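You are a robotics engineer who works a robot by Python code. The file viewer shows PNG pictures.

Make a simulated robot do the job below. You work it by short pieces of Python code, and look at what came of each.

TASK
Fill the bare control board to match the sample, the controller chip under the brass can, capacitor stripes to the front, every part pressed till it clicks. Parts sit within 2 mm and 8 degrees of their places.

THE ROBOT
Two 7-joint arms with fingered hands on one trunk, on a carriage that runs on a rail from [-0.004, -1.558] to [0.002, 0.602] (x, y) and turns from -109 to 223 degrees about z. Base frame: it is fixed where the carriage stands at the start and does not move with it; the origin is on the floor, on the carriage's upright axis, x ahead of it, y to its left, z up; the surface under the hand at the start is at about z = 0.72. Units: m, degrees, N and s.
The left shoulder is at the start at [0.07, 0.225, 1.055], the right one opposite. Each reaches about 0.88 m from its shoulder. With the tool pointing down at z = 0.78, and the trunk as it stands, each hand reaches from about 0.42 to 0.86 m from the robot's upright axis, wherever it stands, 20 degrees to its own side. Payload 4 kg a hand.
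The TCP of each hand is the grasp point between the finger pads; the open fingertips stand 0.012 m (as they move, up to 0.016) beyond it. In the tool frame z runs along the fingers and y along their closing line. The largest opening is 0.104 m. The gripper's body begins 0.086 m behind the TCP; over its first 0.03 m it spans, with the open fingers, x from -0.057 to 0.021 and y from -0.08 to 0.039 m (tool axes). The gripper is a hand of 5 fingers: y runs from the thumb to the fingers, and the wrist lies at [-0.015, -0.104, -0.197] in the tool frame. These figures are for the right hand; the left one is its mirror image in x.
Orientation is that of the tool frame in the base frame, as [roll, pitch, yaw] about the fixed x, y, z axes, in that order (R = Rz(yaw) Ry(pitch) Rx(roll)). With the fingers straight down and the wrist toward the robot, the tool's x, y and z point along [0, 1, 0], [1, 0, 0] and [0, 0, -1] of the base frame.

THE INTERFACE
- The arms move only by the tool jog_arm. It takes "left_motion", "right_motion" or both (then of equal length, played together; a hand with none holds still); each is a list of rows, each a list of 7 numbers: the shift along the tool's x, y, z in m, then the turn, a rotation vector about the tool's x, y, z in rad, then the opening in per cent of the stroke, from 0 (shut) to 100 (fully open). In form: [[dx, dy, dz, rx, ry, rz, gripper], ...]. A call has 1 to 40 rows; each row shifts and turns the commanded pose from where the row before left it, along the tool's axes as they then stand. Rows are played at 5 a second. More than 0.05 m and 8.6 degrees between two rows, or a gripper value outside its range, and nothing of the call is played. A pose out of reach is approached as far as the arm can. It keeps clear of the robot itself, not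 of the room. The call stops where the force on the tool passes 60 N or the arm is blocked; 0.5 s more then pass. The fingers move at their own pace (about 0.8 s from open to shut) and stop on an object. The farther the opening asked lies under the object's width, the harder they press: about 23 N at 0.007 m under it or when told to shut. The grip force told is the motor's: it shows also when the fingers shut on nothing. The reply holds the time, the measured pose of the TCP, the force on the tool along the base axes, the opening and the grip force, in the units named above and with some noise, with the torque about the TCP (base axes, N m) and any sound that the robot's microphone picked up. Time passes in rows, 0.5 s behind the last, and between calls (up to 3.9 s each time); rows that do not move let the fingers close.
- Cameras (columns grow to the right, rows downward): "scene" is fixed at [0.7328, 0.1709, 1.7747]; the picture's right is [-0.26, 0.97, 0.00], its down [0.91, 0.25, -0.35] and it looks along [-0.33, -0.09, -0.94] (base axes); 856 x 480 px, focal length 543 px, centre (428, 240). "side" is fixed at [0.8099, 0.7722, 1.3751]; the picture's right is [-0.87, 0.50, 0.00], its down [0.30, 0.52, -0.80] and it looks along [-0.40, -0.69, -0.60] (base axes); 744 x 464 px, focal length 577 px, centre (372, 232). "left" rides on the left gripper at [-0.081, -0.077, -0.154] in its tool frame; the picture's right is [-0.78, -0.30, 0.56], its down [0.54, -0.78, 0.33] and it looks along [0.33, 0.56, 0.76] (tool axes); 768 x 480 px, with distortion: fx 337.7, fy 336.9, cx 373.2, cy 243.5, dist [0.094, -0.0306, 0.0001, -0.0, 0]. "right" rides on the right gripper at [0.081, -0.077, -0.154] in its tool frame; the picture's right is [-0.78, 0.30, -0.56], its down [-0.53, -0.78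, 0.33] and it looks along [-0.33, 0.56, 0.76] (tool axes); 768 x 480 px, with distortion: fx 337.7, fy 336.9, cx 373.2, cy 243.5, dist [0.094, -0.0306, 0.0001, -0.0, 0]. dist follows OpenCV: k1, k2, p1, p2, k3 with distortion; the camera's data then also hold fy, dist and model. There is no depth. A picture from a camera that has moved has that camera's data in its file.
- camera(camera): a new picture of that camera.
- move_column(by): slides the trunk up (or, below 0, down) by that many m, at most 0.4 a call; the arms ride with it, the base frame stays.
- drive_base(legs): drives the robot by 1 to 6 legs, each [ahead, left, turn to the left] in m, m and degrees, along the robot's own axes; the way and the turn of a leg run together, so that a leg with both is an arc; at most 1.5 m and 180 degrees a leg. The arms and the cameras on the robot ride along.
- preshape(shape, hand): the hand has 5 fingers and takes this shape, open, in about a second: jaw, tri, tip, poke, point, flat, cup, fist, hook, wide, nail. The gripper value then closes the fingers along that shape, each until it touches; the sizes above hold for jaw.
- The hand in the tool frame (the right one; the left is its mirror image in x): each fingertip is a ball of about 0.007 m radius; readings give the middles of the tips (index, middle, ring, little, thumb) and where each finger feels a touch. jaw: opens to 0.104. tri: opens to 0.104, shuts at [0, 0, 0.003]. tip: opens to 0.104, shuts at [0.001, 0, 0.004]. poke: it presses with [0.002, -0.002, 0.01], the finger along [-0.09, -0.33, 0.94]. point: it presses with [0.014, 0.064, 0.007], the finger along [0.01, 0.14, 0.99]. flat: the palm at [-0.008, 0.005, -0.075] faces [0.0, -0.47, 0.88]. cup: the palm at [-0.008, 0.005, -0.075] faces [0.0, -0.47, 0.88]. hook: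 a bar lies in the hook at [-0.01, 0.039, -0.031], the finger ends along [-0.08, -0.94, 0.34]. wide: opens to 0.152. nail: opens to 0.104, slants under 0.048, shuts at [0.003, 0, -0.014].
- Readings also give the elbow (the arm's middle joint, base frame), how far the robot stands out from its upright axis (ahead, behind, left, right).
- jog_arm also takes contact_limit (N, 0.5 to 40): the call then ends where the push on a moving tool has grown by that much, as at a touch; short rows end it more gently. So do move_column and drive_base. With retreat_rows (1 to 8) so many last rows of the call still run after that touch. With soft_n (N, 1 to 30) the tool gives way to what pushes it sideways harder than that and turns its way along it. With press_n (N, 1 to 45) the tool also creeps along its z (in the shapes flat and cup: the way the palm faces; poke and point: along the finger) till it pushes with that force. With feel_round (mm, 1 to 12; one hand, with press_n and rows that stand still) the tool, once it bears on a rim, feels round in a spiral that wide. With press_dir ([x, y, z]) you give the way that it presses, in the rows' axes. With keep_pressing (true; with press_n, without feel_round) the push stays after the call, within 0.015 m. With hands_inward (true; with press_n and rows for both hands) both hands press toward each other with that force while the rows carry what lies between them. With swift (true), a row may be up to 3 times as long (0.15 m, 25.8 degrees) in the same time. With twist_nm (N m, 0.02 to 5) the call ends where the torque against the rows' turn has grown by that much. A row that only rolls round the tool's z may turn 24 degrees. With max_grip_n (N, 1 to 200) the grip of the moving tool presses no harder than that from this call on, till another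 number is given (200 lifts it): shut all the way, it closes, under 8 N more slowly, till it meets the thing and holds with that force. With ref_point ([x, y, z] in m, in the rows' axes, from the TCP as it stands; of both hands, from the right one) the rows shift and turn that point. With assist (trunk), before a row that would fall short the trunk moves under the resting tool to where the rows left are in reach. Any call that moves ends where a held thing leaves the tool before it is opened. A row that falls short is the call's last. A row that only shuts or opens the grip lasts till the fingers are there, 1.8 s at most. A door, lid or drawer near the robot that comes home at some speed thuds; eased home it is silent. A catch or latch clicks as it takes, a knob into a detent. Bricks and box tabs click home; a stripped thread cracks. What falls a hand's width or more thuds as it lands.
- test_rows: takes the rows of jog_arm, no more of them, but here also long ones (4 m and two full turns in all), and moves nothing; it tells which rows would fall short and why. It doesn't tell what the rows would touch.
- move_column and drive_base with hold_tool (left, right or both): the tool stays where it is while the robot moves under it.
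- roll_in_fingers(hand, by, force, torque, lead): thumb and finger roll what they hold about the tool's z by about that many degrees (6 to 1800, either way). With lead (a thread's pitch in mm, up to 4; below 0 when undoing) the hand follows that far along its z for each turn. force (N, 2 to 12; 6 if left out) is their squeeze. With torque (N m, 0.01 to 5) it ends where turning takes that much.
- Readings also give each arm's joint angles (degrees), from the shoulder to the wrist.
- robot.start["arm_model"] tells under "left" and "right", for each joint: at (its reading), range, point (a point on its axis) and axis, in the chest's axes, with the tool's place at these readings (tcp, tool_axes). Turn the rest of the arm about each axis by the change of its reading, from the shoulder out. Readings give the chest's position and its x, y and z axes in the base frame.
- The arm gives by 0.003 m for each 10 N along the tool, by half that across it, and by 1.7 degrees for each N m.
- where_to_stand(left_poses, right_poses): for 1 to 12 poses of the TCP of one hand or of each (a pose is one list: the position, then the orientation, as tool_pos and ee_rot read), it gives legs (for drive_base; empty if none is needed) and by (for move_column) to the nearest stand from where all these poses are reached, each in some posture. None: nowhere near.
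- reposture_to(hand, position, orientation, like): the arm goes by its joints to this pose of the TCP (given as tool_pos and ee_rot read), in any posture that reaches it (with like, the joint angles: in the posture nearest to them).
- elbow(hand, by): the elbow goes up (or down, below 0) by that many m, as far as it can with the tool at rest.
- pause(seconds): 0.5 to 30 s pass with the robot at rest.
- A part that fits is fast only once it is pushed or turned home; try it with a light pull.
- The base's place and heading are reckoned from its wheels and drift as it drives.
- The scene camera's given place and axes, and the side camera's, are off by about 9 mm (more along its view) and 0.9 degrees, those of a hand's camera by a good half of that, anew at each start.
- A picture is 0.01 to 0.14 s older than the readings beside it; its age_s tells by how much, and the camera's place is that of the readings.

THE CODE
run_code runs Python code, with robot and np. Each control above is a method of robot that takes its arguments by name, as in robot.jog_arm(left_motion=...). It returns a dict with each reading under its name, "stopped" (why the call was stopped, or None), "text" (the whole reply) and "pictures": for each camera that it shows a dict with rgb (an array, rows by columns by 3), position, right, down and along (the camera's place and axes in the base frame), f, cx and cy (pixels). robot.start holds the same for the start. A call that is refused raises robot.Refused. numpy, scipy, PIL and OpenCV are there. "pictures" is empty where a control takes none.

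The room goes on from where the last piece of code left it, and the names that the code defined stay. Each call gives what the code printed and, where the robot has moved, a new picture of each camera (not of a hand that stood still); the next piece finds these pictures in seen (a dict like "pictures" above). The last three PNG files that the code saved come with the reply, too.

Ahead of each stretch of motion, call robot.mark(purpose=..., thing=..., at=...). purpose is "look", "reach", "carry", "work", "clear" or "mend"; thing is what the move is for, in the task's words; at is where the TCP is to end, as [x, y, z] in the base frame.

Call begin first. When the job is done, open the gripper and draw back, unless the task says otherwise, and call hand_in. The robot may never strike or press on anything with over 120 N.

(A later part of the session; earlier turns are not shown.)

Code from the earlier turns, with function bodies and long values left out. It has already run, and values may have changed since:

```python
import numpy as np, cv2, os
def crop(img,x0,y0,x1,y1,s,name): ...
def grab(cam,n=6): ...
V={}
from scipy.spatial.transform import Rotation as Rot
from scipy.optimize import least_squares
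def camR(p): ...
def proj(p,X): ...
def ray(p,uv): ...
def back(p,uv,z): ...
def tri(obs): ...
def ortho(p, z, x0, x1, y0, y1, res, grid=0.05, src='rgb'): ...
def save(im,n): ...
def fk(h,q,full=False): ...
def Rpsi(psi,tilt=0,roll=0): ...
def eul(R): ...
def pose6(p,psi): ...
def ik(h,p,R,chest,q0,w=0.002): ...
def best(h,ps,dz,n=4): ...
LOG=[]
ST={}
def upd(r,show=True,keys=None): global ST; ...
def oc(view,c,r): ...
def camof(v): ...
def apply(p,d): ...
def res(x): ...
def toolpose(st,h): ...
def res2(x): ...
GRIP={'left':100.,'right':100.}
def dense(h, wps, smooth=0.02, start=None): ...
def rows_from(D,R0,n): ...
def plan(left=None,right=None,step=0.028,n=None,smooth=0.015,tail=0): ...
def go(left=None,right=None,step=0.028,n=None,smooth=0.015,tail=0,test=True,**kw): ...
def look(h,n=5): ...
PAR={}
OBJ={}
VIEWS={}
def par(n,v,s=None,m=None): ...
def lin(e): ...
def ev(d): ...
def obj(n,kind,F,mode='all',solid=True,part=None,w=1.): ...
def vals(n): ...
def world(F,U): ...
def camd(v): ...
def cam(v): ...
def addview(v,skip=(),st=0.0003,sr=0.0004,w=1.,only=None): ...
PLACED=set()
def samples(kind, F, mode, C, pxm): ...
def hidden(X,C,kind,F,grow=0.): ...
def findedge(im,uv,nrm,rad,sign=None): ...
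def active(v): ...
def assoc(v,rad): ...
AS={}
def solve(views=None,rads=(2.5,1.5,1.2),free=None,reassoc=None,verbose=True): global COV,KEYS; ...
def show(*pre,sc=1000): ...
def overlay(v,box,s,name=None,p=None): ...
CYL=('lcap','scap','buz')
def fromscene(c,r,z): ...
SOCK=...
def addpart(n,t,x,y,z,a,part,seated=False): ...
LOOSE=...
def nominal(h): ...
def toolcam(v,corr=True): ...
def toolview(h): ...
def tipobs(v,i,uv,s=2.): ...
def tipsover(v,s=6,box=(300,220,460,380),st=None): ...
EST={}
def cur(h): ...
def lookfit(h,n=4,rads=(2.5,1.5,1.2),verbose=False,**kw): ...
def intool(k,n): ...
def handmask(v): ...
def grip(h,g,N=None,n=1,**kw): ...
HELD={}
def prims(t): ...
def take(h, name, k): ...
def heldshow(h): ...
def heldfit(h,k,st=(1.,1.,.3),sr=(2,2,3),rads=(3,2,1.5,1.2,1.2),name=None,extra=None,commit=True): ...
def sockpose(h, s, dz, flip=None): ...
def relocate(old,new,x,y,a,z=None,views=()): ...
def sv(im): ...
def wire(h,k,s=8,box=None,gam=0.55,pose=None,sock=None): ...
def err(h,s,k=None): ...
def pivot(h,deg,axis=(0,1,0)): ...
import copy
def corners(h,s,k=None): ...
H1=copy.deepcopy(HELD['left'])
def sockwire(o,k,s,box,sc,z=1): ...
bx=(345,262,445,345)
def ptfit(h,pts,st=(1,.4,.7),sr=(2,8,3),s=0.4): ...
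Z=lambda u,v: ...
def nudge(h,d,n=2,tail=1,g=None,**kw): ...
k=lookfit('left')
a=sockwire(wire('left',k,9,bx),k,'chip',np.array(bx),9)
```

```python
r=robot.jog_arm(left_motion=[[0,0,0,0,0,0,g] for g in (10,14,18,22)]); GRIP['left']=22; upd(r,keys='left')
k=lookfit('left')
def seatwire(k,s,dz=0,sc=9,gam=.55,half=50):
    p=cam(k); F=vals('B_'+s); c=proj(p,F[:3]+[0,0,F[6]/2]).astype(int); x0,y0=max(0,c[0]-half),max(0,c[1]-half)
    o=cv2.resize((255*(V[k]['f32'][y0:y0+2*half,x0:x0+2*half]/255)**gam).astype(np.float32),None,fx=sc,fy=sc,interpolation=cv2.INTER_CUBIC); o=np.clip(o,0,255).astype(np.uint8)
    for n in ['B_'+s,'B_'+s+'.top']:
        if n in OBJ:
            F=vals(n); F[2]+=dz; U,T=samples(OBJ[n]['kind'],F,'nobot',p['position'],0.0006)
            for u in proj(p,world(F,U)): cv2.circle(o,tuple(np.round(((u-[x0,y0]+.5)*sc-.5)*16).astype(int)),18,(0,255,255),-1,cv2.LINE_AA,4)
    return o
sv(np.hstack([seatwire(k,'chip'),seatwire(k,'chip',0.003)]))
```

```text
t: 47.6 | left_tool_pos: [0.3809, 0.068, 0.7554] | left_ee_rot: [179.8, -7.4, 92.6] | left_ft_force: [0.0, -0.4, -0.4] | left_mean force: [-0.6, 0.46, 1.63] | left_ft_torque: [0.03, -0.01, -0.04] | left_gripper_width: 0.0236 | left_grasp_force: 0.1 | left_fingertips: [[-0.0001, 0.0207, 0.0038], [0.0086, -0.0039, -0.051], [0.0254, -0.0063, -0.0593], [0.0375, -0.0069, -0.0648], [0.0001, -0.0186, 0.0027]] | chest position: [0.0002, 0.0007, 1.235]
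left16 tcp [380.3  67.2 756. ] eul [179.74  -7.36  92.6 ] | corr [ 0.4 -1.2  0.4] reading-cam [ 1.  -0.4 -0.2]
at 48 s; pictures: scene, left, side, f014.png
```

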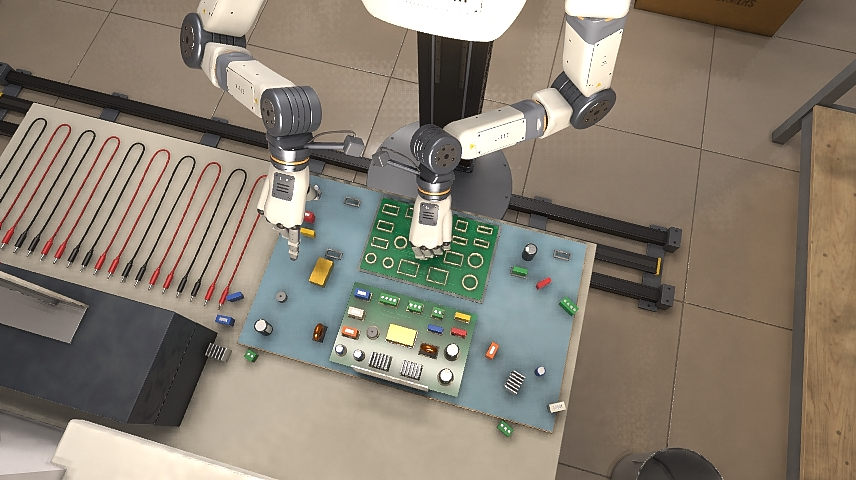

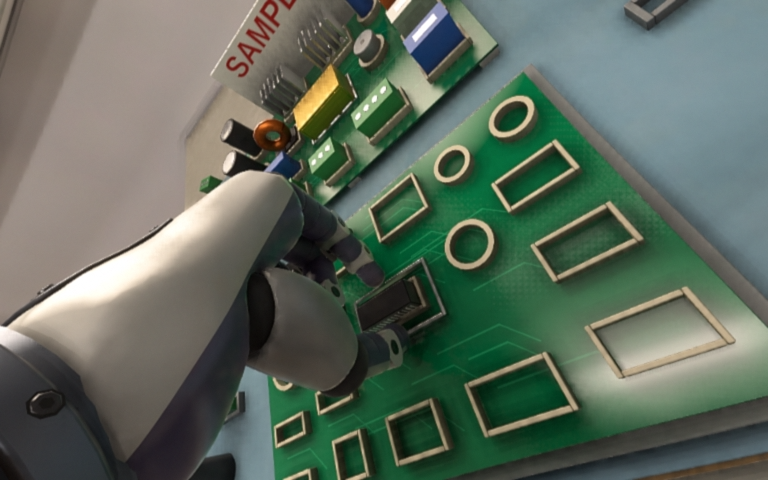

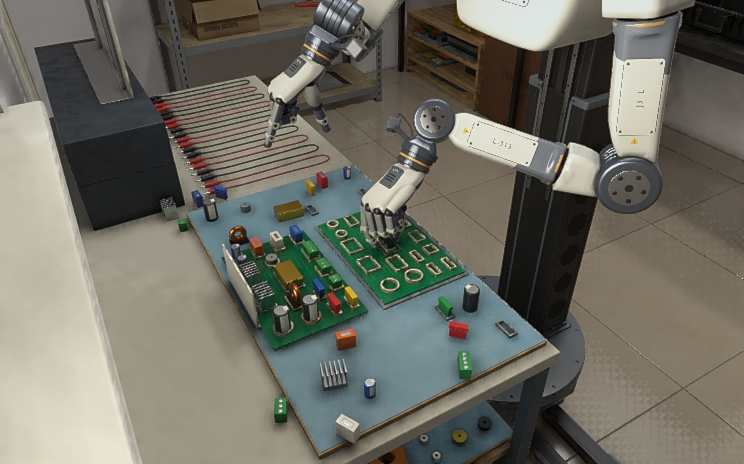

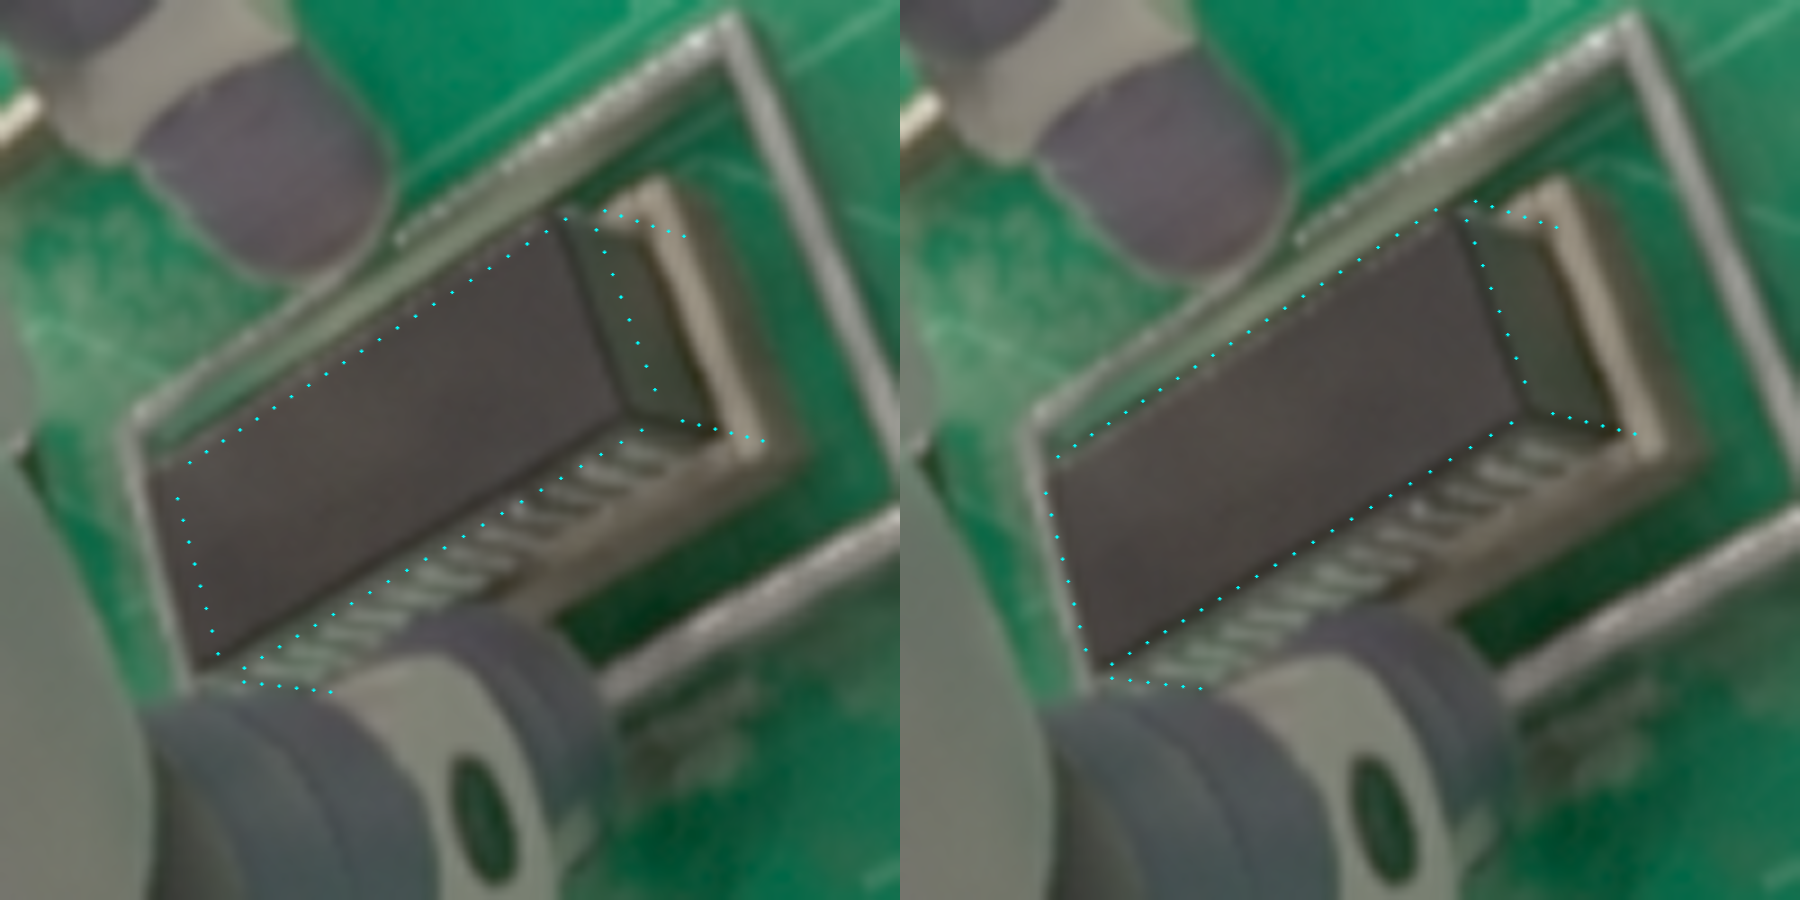

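```python
F=vals('B_chip'); top=F[2]+0.003+0.012; t,R0=cur('left')
p=np.array([F[0],F[1]+0.0005,top+0.0108+0.002])
robot.mark(purpose='work',thing='controller chip',at=[float(x) for x in p-[0,0,0.005]])
go(left=[(t+[0,0,0.012],R0,22),(p+[0,0,0.004],-10,18),(p+[0,0,0.003],-40,0),(p,-55,0)],n=10,smooth=0.003,tail=1,max_grip_n=10)
k=lookfit('left'); t,R=cur('left'); print(np.round((t-p)*1000,1))
sv(seatwire(k,'chip',0.003))
```

```text
t: 50.3 | left_tool_pos: [0.382, 0.066, 0.7681] | left_ee_rot: [-179.7, 0.2, 35.4] | left_ft_force: [0.2, 0.4, -0.3] | left_ft_torque: [-0.01, 0.02, 0.01] | left_gripper_width: 0.0 | left_grasp_force: 10.1 | left_fingertips: [[-0.0033, 0.0042, 0.0036], [0.0096, -0.0039, -0.0536], [0.0245, -0.0064, -0.0616], [0.0365, -0.0072, -0.0664], [-0.0001, -0.0053, 0.0026]] | chest position: [0.0004, 0.0007, 1.2348]
left17 tcp [381.1  67.9 769.7] eul [-1.7972e+02  1.3000e-01  3.5410e+01] | corr [-0.5  0.1  0.8] reading-cam [ 0.4 -1.8 -0.8]
[0.8 1.1 0. ]
at 50 s; pictures: scene, left, side, f015.png
```

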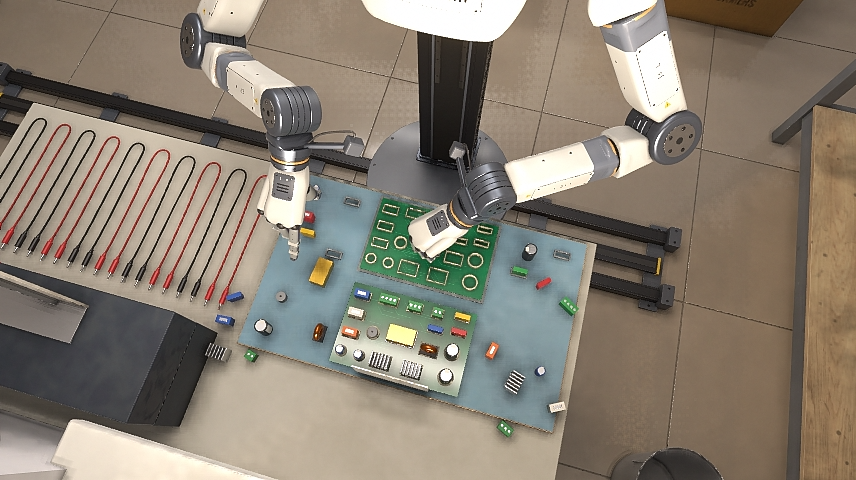

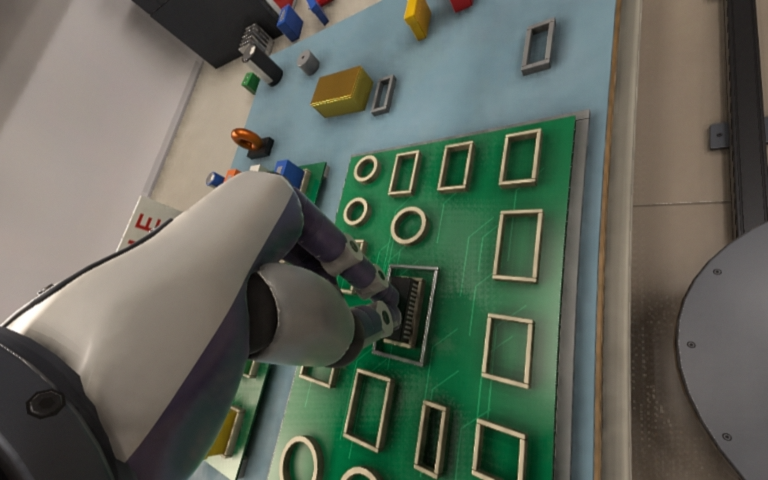

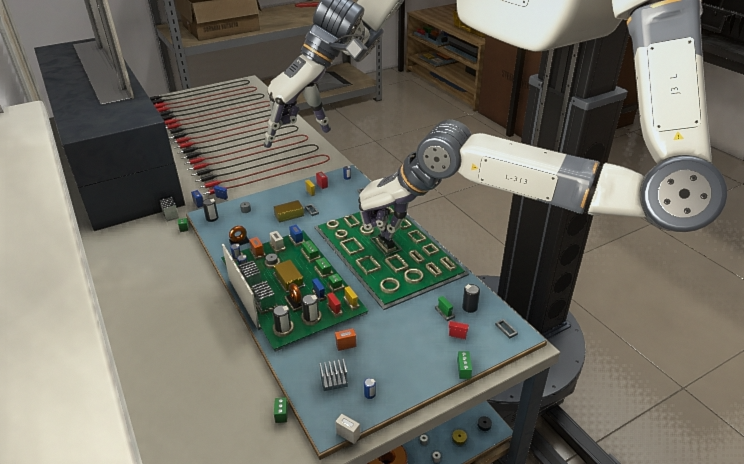

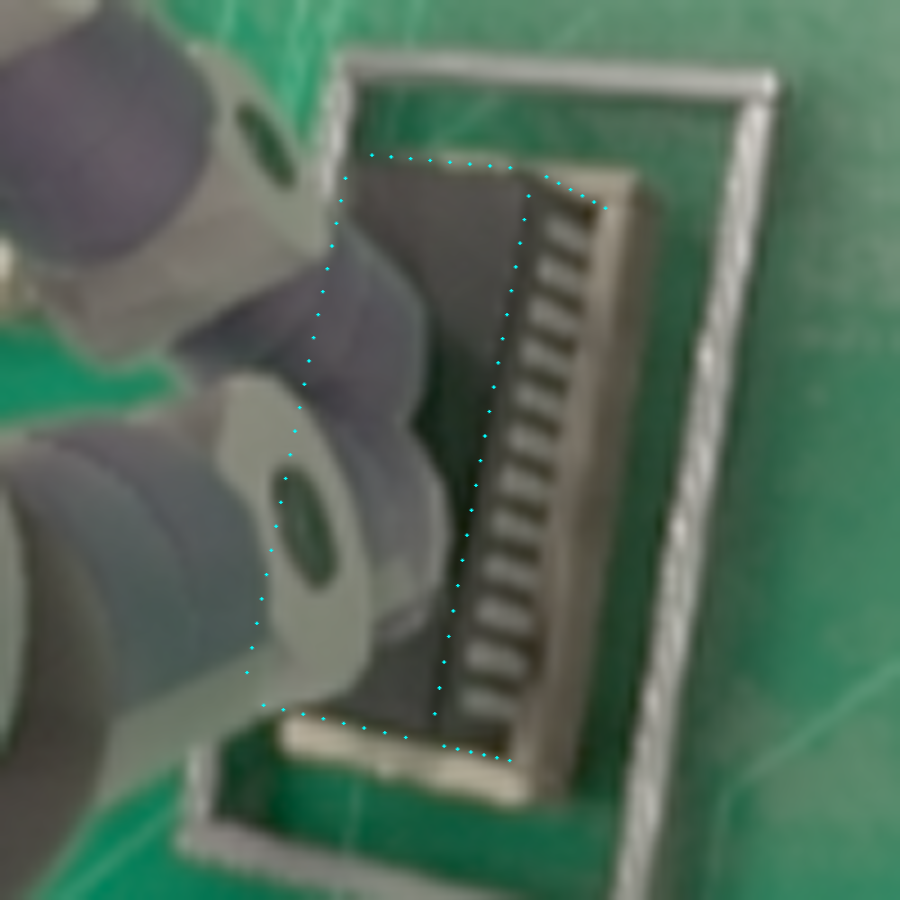

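```python
r=robot.jog_arm(left_motion=[[0,0,0.0012,0,0,0,0]]*10,contact_limit=12,max_grip_n=6); upd(r,keys='left')
k=lookfit('left'); sv(seatwire(k,'chip',0.0))
```

```text
t: 52.5 | left_tool_pos: [0.382, 0.0671, 0.7663] | left_ee_rot: [-179.7, 0.2, 35.4] | left_ft_force: [0.1, 0.5, -0.5] | left_ft_torque: [0.0, -0.04, -0.03] | left_gripper_width: 0.0 | left_grasp_force: 6.3 | left_fingertips: [[-0.0019, 0.0014, 0.0041], [0.0092, -0.0033, -0.0477], [0.0249, -0.0071, -0.0566], [0.0367, -0.0092, -0.0623], [0.0004, -0.009, 0.0043]] | chest position: [-0.0, 0.0007, 1.2347] | heard: snap | stopped in row 8 (left hand): the force on the tool changed by as much as was asked; the commanded pose now lies on the row's line, as far along as the tool got
left18 tcp [380.9  66.8 767.2] eul [-179.69    0.19   35.44] | corr [0.5 0.6 0.3] reading-cam [ 1.5  0.9 -0.6]
at 55 s; pictures: scene, side, f016.png
```

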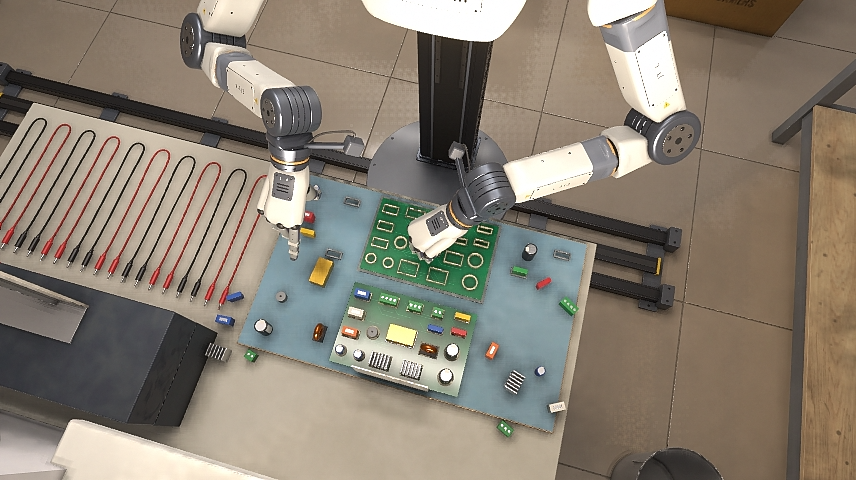

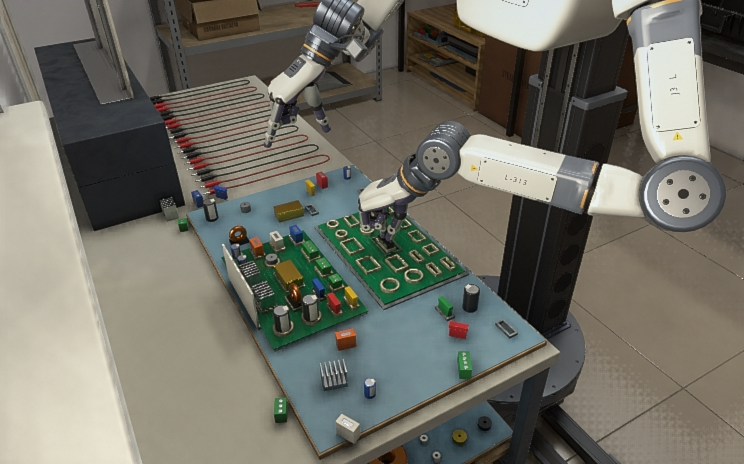

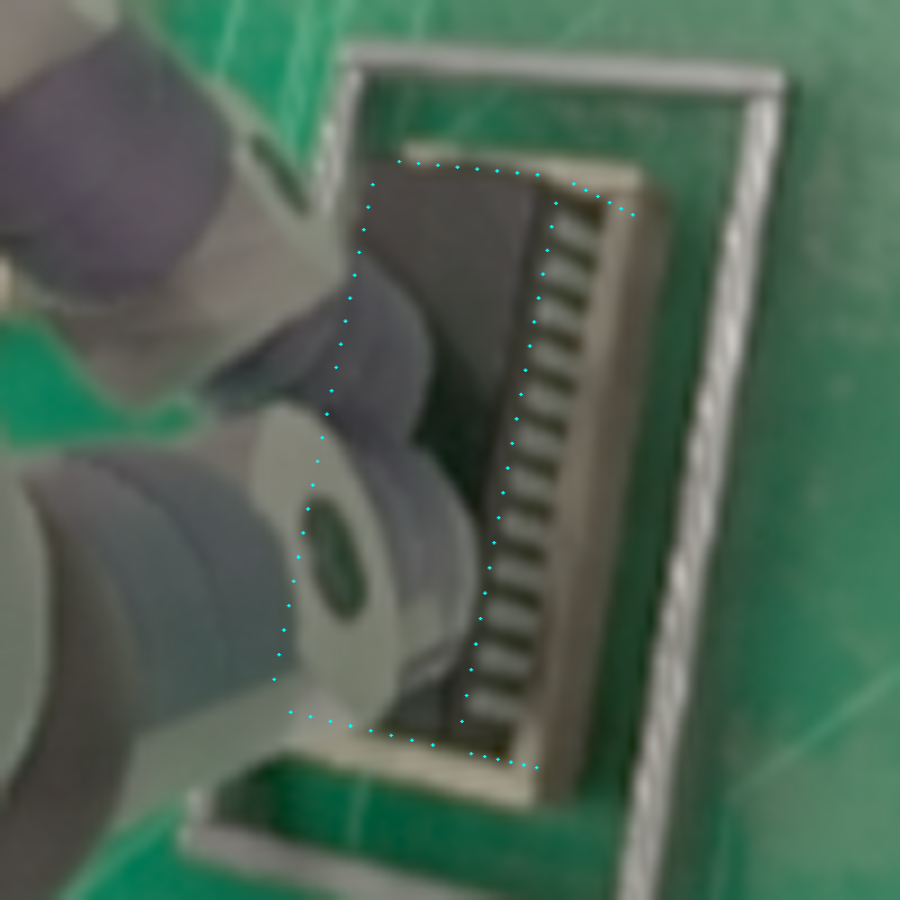

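```python
k=lookfit('left')
sv(np.hstack([seatwire('left17','chip',0.003,sc=7,half=45),seatwire(k,'chip',0.002,sc=7,half=45),seatwire(k,'chip',0.001,sc=7,half=45)]))
show('z.','rim','canrim','left.')
for n in SOCK: 
    if n!='chip': print(n,np.round(vals('ki_'+n)[4:6]*1000,1),end='; ')
```

```text
left19 tcp [380.9  66.7 767.2] eul [-179.69    0.19   35.43] | corr [0.4 0.5 0.3] reading-cam [ 1.6  0.9 -0.6]
z.mat=734.5~0.8; z.table=722.2~0.8; z.board=742.2~0.8; z.sample=742.4~0.8; rim.h=6.1~0.1; rim.t=1.9~0.0; canrim.h=4.2~0.1; left.m0=-3.9~0.4; left.m1=-0.0~0.3; left.m2=0.8~0.7; left.m3=-3.0~0.6; left.m4=0.3~0.4; left.m5=2.0~0.6
lcapB [25.2 25.2]; lcapA [25.2 25.2]; hs1 [34.8 24.8]; hs2 [34.8 24.8]; sc1 [16.3 16.3]; sc2 [16.3 16.3]; tor [32.8 20.8]; orange [28.8 14.8]; white [28.8 14.8]; bluer [28.8 14.8]; yellow [26.8  8.9]; red [26.8  8.9]; bluef [26.8  8.9]; t2 [18.8 16.8]; t3 [26.8 16.8]; t4 [34.8 16.9]; buz [20.3 20.3]; can [52.9 31.1];
at 58 s; pictures: f017.png
```

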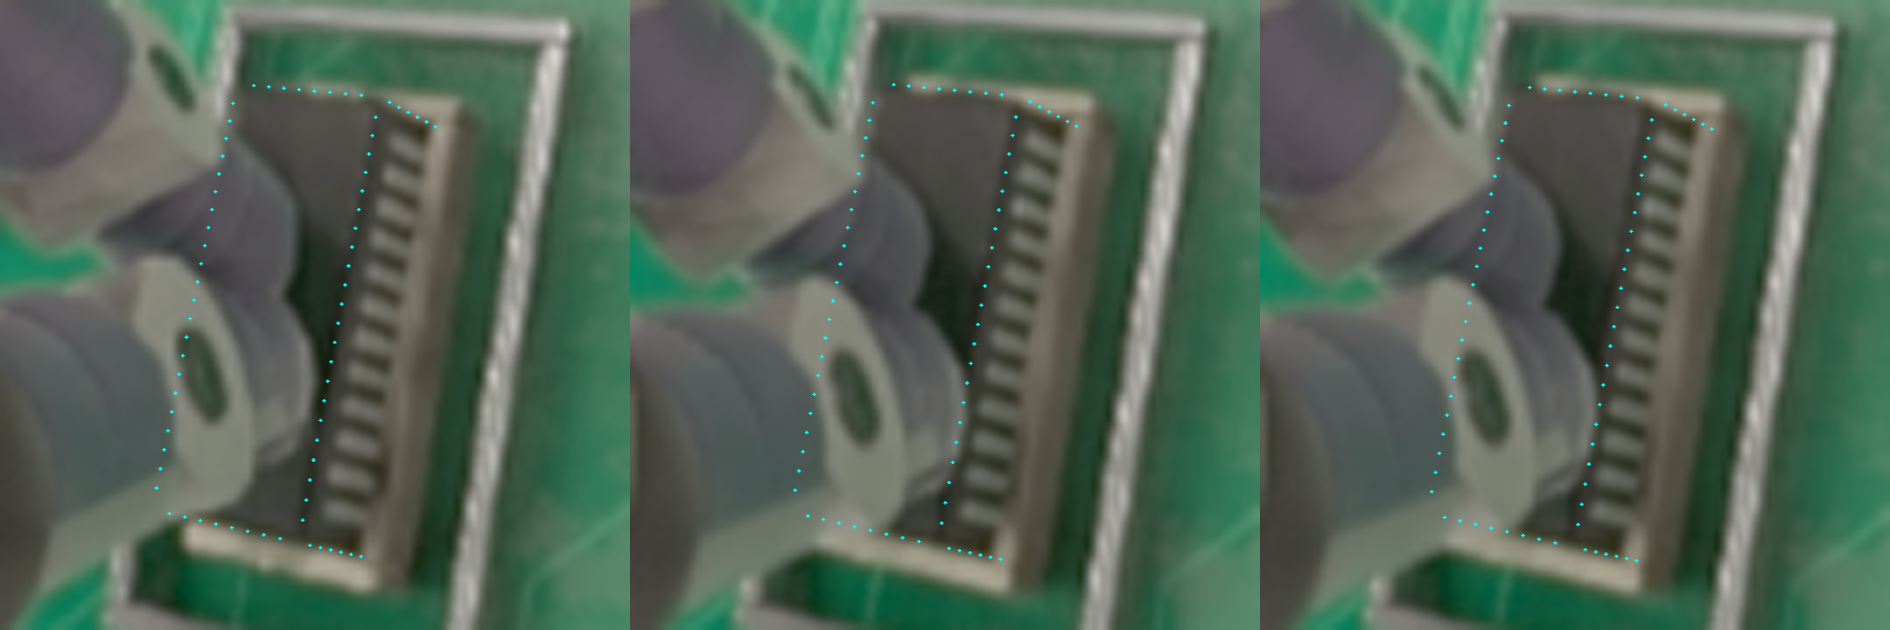

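```python
r=robot.jog_arm(left_motion=[[0,0,0,0,0,0,0]]*5,press_n=18); upd(r,keys='left')
k=lookfit('left'); sv(np.hstack([seatwire(k,'chip',0.002,sc=7,half=45),seatwire(k,'chip',0.001,sc=7,half=45),seatwire(k,'chip',0.0,sc=7,half=45)]))
```

```text
t: 61.9 | left_tool_pos: [0.3824, 0.0654, 0.7667] | left_ee_rot: [-179.7, 0.1, 35.4] | left_ft_force: [-1.7, 2.0, 16.4] | left_mean force: [-2.7, 3.09, 15.88] | left_ft_torque: [0.24, 0.2, 0.0] | left_gripper_width: 0.0 | left_grasp_force: 5.8 | left_fingertips: [[-0.0024, 0.0018, 0.0029], [0.0093, -0.0044, -0.0517], [0.0251, -0.0073, -0.0603], [0.0363, -0.0071, -0.0655], [0.002, -0.0094, 0.0042]] | left_touch: [-, -, -, -, [-0.0013, -0.0124, 0.0115]] | chest position: [-0.0018, -0.001, 1.2339]
left20 tcp [380.9  65.5 767.2] eul [-1.7974e+02  5.0000e-02  3.5430e+01] | corr [ 0.2  0.3 -0. ] reading-cam [ 1.7  0.2 -0.5]
at 64 s; pictures: scene, side, f018.png
```

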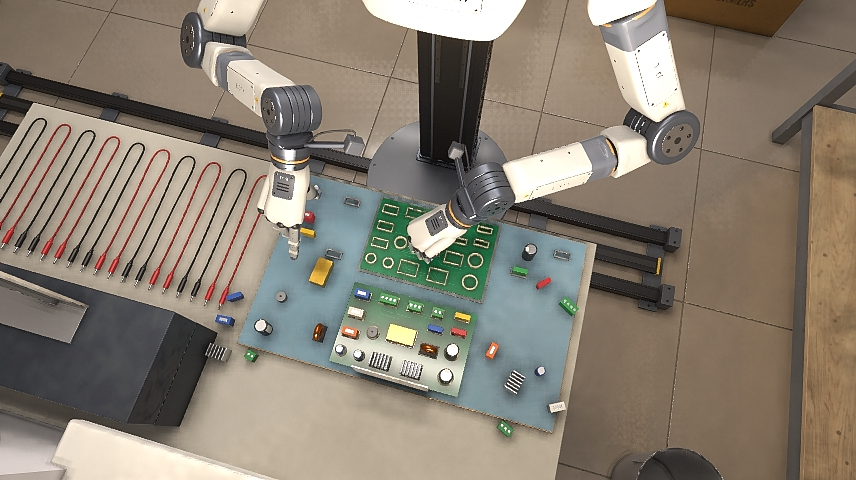

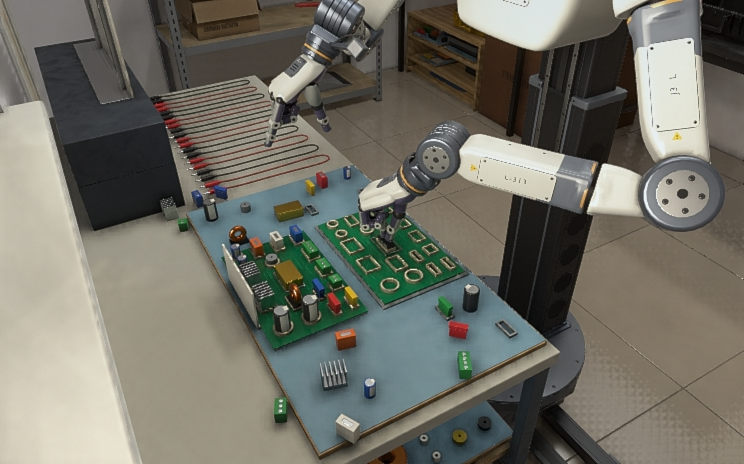

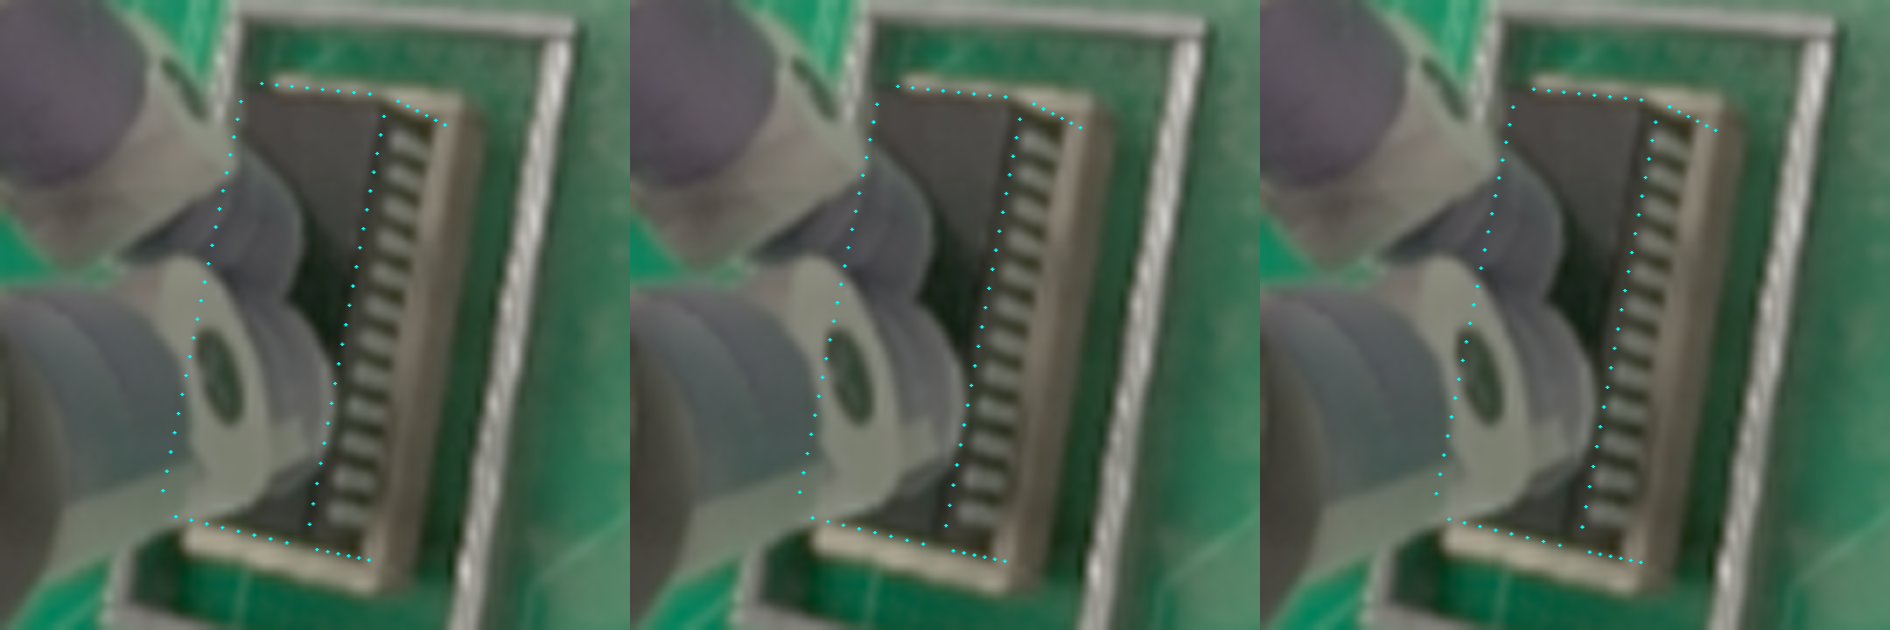

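```python
for v in ['left12','left13','left15','left16','left18','left19','left20']: VIEWS.pop(v,None)
HELD.pop('left',None)
for n in SOCK:
    par(f'b_{n}.z',0.0,0.002)
    for m in ['B_'+n,'B_'+n+'.top','B_'+n+'.ring']:
        if m in OBJ: OBJ[m]['F'][2]=lin([OBJ[m]['F'][2],f'b_{n}.z'])
PAR['b_chip.z']=0.0015; PLACED.add('chip')
def sockF(s):
    F=vals('B_'+s); F[2]=PAR['z.board']; return F
def sockpose(h,s,dz,flip=None):
    H=HELD[h]; F=sockF(s); Rp=Rot.from_euler('z',F[3]+np.radians(H.get('flip',0) if flip is None else flip)).as_matrix(); R=Rp@H['R'].T
    return F[:3]+[0,0,dz]-R@H['p'],R
def err(h,s,k=None):
    t,R=toolcam(k or EST[h]); H=HELD[h]; F=sockF(s); b=t+R@H['p']; Rw=R@H['R']; e=Rot.from_matrix(Rw@Rot.from_euler('z',-F[3]-np.radians(H.get('flip',0))).as_matrix()).as_rotvec()
    print(f'>> {s}: bottom - socket (mm)',np.round((b-F[:3])*1000,2),'rot',np.round(np.degrees(e),1)); return b-F[:3]
def heldmask(h):
    H=HELD[h]; p=toolview(h); M=np.zeros((480,768),np.uint8); PR=prims(H['typ'])+([('box',np.array([0,0,.005,0,.034,.011,.032]),0)] if H['typ']=='tor' else [])
    for kind,F,mode in PR:
        U=np.array([[a,b,c] for a in(-1,1) for b in(-1,1) for c in(0,1)],float) if kind=='box' else np.array([[np.cos(a),np.sin(a),c] for a in np.arange(0,6.3,.3) for c in(0,1)])
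        cv2.fillConvexPoly(M,cv2.convexHull(np.round(proj(p,world(F,U)@H['R'].T+H['p'])).astype(np.int32)),1)
    return cv2.dilate(M,np.ones((7,7),np.uint8))
def lookfit(h,n=3,rads=(3,2,1.5,1.2),keep=True,**kw):
    k=look(h,n); addview(k,**kw)
    if h in HELD: VIEWS[k]['mask']|=heldmask(h)
    solve(views=[k],rads=rads,free=lambda q:q.startswith(k+'.'),verbose=False)
    if keep: solve(rads=(2,1.2),reassoc=[k],verbose=False)
    A=AS[k]; p=cam(k); rs=np.concatenate([((proj(p,world(vals(a['n']),a['U']))-a['q'])*a['nr']).sum(1) for a in A]); sd=[np.sqrt(COV[KEYS[f'{k}.v{i}'],KEYS[f'{k}.v{i}']]) for i in range(3)]
    EST[h]=k; t,R=toolcam(k); t0,R0=toolcam(k,False)
    print(k,'tcp',np.round(t*1000,1),'eul',np.round(eul(R),2),'| corr',np.round((t-t0)*1000,1),'reading-true',np.round((toolpose(ST,h)[0]-t)*1000,1),'n',len(rs),'med',np.round(np.median(np.abs(rs)),2))
    if not keep: OLD[k]=VIEWS.pop(k)
    return k
OLD={}
def overlay2(k,box,s):
    tmp=k not in VIEWS
    if tmp: VIEWS[k]=OLD[k]
    o=overlay(k,box,s)
    if tmp: VIEWS.pop(k)
    return o
def upd(r,show=True,keys=None):
    global ST
    ST={k:v for k,v in r.items() if k!='pictures'}; LOG.append(ST)
    if not show: return r
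    s=f"t {r['t']}"
    for h in ([keys] if keys else ['left','right']):
        ft=r[h+'_fingertips']; s+=f" | {h} pos {r[h+'_tool_pos']} rot {r[h+'_ee_rot']} F {r.get(h+'_mean force',r[h+'_ft_force'])} w {r[h+'_gripper_width']} gf {r[h+'_grasp_force']} tips {ft[0]} {ft[4]} touch {r.get(h+'_touch')}"
    for l in r['text'].split('\n'):
        if not l.startswith(('left_','right_','t:','trunk','robot x','stands','chest')): s+=' || '+l
    print(s); return r
def P(name):
    F=vals('P_'+name); typ=LOOSE[name][0]; return F[:2].copy(),F[2],F[2]+PAR[typ+'.H'],np.degrees(F[3]),typ
def width(typ): return PAR[typ+'.L'] if typ in CYL else PAR['fuse.W2' if typ=='fuse' else typ+'.W']
def psifor(name,near):
    a=P(name)[3]-90; return a+180*np.round((near-a)/180)
THING=dict(t4='four-way terminal block',t3='three-way terminal block',t2='two-way terminal block',red='red fuse',yellow='yellow fuse',bluef='blue fuse',white='white relay',orange='orange relay',bluer='blue relay',buz='buzzer',can='brass can',tor='choke',hsL='heat sink',hsR='heat sink',scL='small capacitor',scR='small capacitor',lcapL='large capacitor',lcapR='large capacitor')
def mark(purpose,name,at): robot.mark(purpose=purpose,thing=THING[name],at=[round(float(x),4) for x in at])
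xy,zb,zt,a,typ=P('t4'); psi=psifor('t4',-30); print(xy,zt,psi); t,R0=cur('left'); hv=np.r_[xy,zt+0.017]
mark('reach','t4',hv)
go(left=[(t+[0,0,0.025],R0,0),(np.r_[t[:2]*.5+xy*.5,0.795],psi-8,28),(np.r_[xy,0.79],psi,28),(hv,psi,28)],tail=1)
k=lookfit('left'); print(intool(k,'P_t4')); show('p_t4','t4.'); sv(overlay(k,(310,220,480,390),5))
```

```text
[0.42843662 0.36269332] 0.7540914251541687 -31.083283448894484
t 68.6 | left pos [0.4297, 0.3622, 0.7618] rot [180.0, 0.2, 58.5] F [0.6, -0.1, 0.3] w 0.0235 gf 0.2 tips [0.0001, 0.0212, 0.0055] [-0.0003, -0.0214, 0.003] touch None || left joints allow a turn about the tool's z of: [0.0, 0.0]
left21 tcp [429.1 363.6 761.8] eul [179.93   0.21  58.48] | corr [-0.2 -0.3 -0.3] reading-true [ 0.6 -1.4  0. ] n 873 med 0.24
(array([-0.9,  0.3,  7.7]), np.float64(0.4))
p_t4.x=428.9~0.4; p_t4.y=362.6~0.4; p_t4.a=58.9~0.2; t4.L=33.9~0.1; t4.H=19.5~0.1; t4.gl=0.8~0.1; t4.W=16.1~0.1; t4.gw=0.8~0.1
at 69 s; pictures: scene, left, side, f019.png
```

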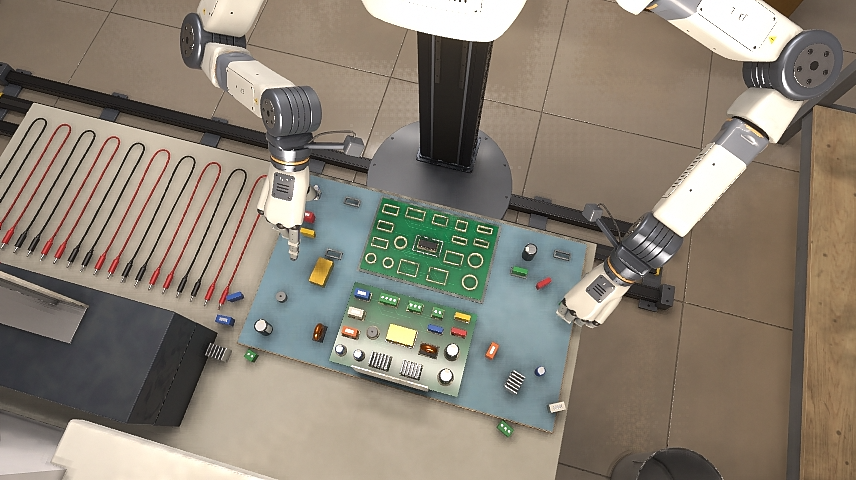

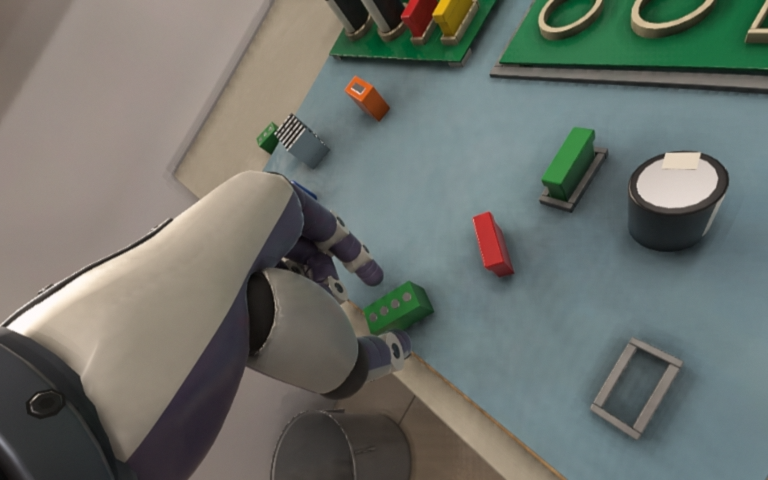

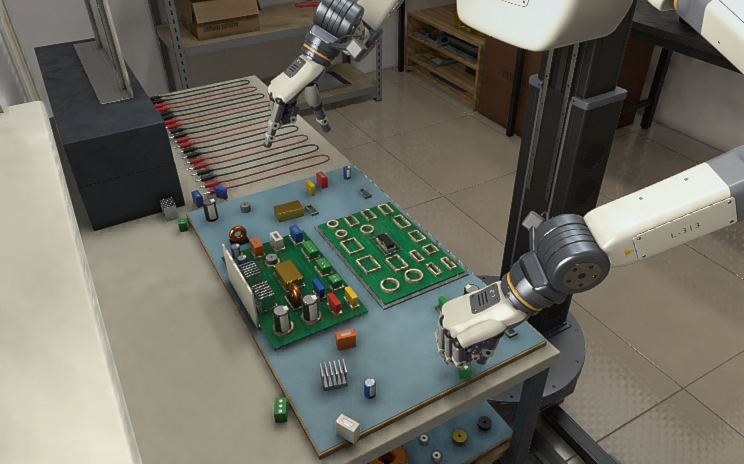

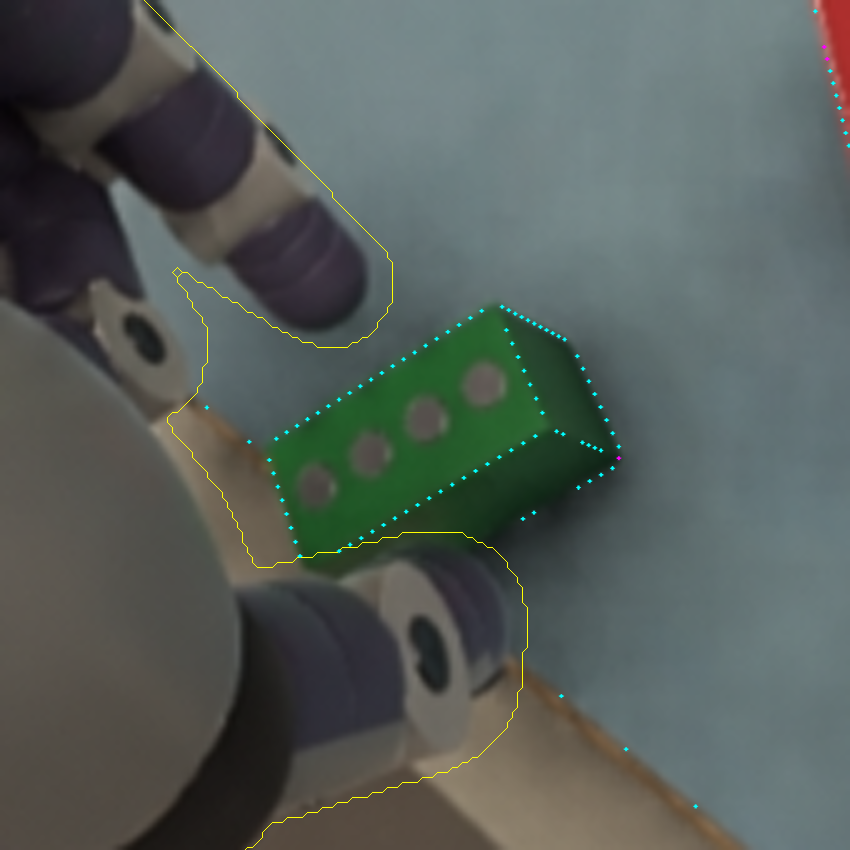

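```python
print(ST['left_joint angles'],ST['left_elbow'],ST['chest position'])
for s_ in LOG[-12:]: print(s_['t'],s_['left_joint angles'],s_['left_elbow'])
def cmdpose(h):
    r=robot.test_rows(**{h+'_motion':[[0,0,0,0,0,0,GRIP[h]]]}); key=[k for k in r if k.startswith(h+' fingertips')][0]
    t,R=toolpose(ST,h); W=np.array(r[key]); ft=np.array(ST[h+'_fingertips']); return (W-ft@R.T).mean(0),R
print(cmdpose('left')[0],ST['left_tool_pos'])
for a in (-0.14,0.14): print(robot.test_rows(left_motion=[[0,0,0,0,0,a,28]]*4)['text'][:300])
```

```text
[2.9, 71.2, -38.2, 102.8, 67.1, -25.8, -9.2] [0.0934, 0.5441, 1.1145] [0.0, 0.0009, 1.2339]
37.2 [-0.5, 39.3, -16.9, 101.7, 23.8, -53.3, 22.5] [0.0878, 0.4352, 0.9654]
38.1 [-0.5, 39.9, -16.5, 103.1, 24.3, -54.6, 22.8] [0.0876, 0.4402, 0.9705]
40.8 [-7.0, 13.3, -38.7, 118.2, -17.6, -77.8, 42.7] [0.044, 0.2891, 0.9041]
41.7 [-7.2, 13.3, -38.7, 118.0, -17.9, -76.7, 43.1] [0.0454, 0.2931, 0.9026]
43.1 [-7.1, 13.2, -38.6, 117.3, -17.4, -76.4, 43.2] [0.0454, 0.2931, 0.9026]
45.0 [-3.4, 12.4, -45.6, 114.6, -26.1, -83.4, 46.1] [0.0622, 0.2834, 0.8996]
45.9 [-3.5, 12.5, -45.5, 114.8, -26.0, -83.4, 46.1] [0.0653, 0.2829, 0.8983]
47.6 [-3.5, 12.5, -45.5, 114.7, -26.1, -83.3, 46.2] [0.0637, 0.2852, 0.8976]
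50.3 [13.2, 37.6, -51.5, 116.6, 32.4, -56.5, 1.7] [0.1457, 0.4177, 0.9651]
52.5 [13.2, 37.3, -51.7, 116.1, 32.2, -56.4, 1.6] [0.146, 0.4186, 0.9663]
61.9 [13.2, 37.1, -51.7, 115.9, 32.0, -56.4, 1.6] [0.1449, 0.4186, 0.9633]
68.6 [2.9, 71.2, -38.2, 102.8, 67.1, -25.8, -9.2] [0.0934, 0.5441, 1.1145]
[0.42963028 0.36336116 0.7622692 ] [0.4297, 0.3622, 0.7618]
every row is in reach
left fingertips at the last pose, as now bent (base frame): [[0.451, 0.363, 0.757], [0.426, 0.372, 0.809], [0.423, 0.388, 0.818], [0.422, 0.4, 0.824], [0.408, 0.363, 0.759]]
every row is in reach
left fingertips at the last pose, as now bent (base frame): [[0.439, 0.344, 0.757], [0.436, 0.371, 0.809], [0.449, 0.381, 0.818], [0.46, 0.387, 0.824], [0.42, 0.383, 0.759]]
at 69 s; pictures: scene, side
```

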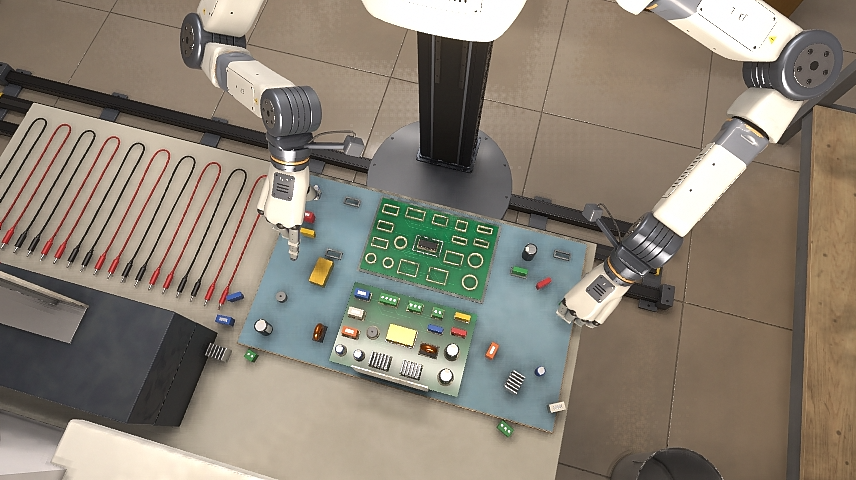

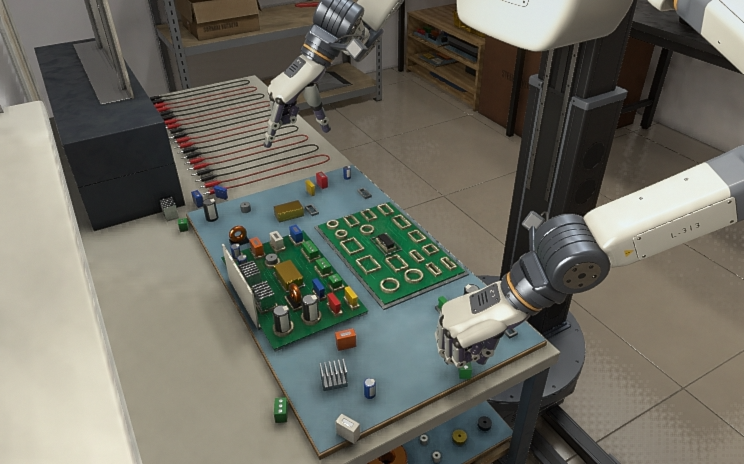

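```python
PINCH={'left':np.array([-0.0004,0.0,0.0035]),'right':np.array([0.0004,0.0,0.0035])}
def descend(h,name,depth,psi=None,n=3):
    xy,zb,zt,a,typ=P(name); t,R0=cur(h)
    if psi is None: psi=eul(R0)[2]-90 if typ in CYL else psifor(name,eul(R0)[2]-90)
    R=Rpsi(psi); p=np.r_[xy,zt-depth]-R@PINCH[h]; mark('reach',name,p)
    go(**{h:[(np.r_[p[:2],t[2]*.6+p[2]*.4],R,None),(p,R,None)]},n=n,smooth=0.002,test=False,tail=1)
def close(h,name,N=5,sr=(1.5,1.5,3)):
    k=lookfit(h,keep=False); print('top in tool',intool(k,'P_'+name)); take(h,name,k)
    grip(h,0,N); k=lookfit(h,keep=False); sv(heldfit(h,k,st=(1,1.5,.2),sr=sr)); return k
descend('left','t4',0.006); k=close('left','t4')
```

```text
t 69.5 | left pos [0.4291, 0.3633, 0.7518] rot [-180.0, 0.2, 59.1] F [-0.5, -0.4, -0.8] w 0.0235 gf 0.1 tips [0.0001, 0.0212, 0.0055] [-0.0003, -0.0214, 0.003] touch None || left joints allow a turn about the tool's z of: [0.0, 0.0]
left22 tcp [429.  362.6 752.8] eul [179.99   0.22  59.02] | corr [-1.1  0.1 -0.1] reading-true [ 0.1  0.7 -1. ] n 834 med 0.3
top in tool (array([-0.1, -0.1, -1.3]), np.float64(-0.1))
held t4 bottom [-1.000e-02 -1.100e-01  1.819e+01] rot [0.  0.2 0.1]
t 70.8 | left pos [0.429, 0.3634, 0.7519] rot [-180.0, 0.1, 59.1] F [0.11, -0.29, 0.04] w 0.0083 gf 4.7 tips [0.0, 0.0123, 0.0052] [-0.0007, -0.0133, 0.0025] touch [[0.0003, 0.0067, 0.005], None, None, None, [-0.0001, -0.0094, 0.0033]] || left joints allow a turn about the tool's z of: [0.0, 0.0]
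left23 tcp [429.1 362.7 752.9] eul [180.     0.18  59.  ] | corr [-1.  -0.  -0.1] reading-true [-0.1  0.7 -1. ] n 711 med 0.35
heldfit d [-0.02  0.64  0.  ] [ 2.1  0.2 -0. ] sd [0.12 0.18 0.19] [0.6 0.6 0.6] n 104 med 0.1
held t4 bottom [ 0.02 -0.02 18.18] rot [2.1 0.4 0.1]
at 71 s; pictures: scene, left, side, f020.png
```

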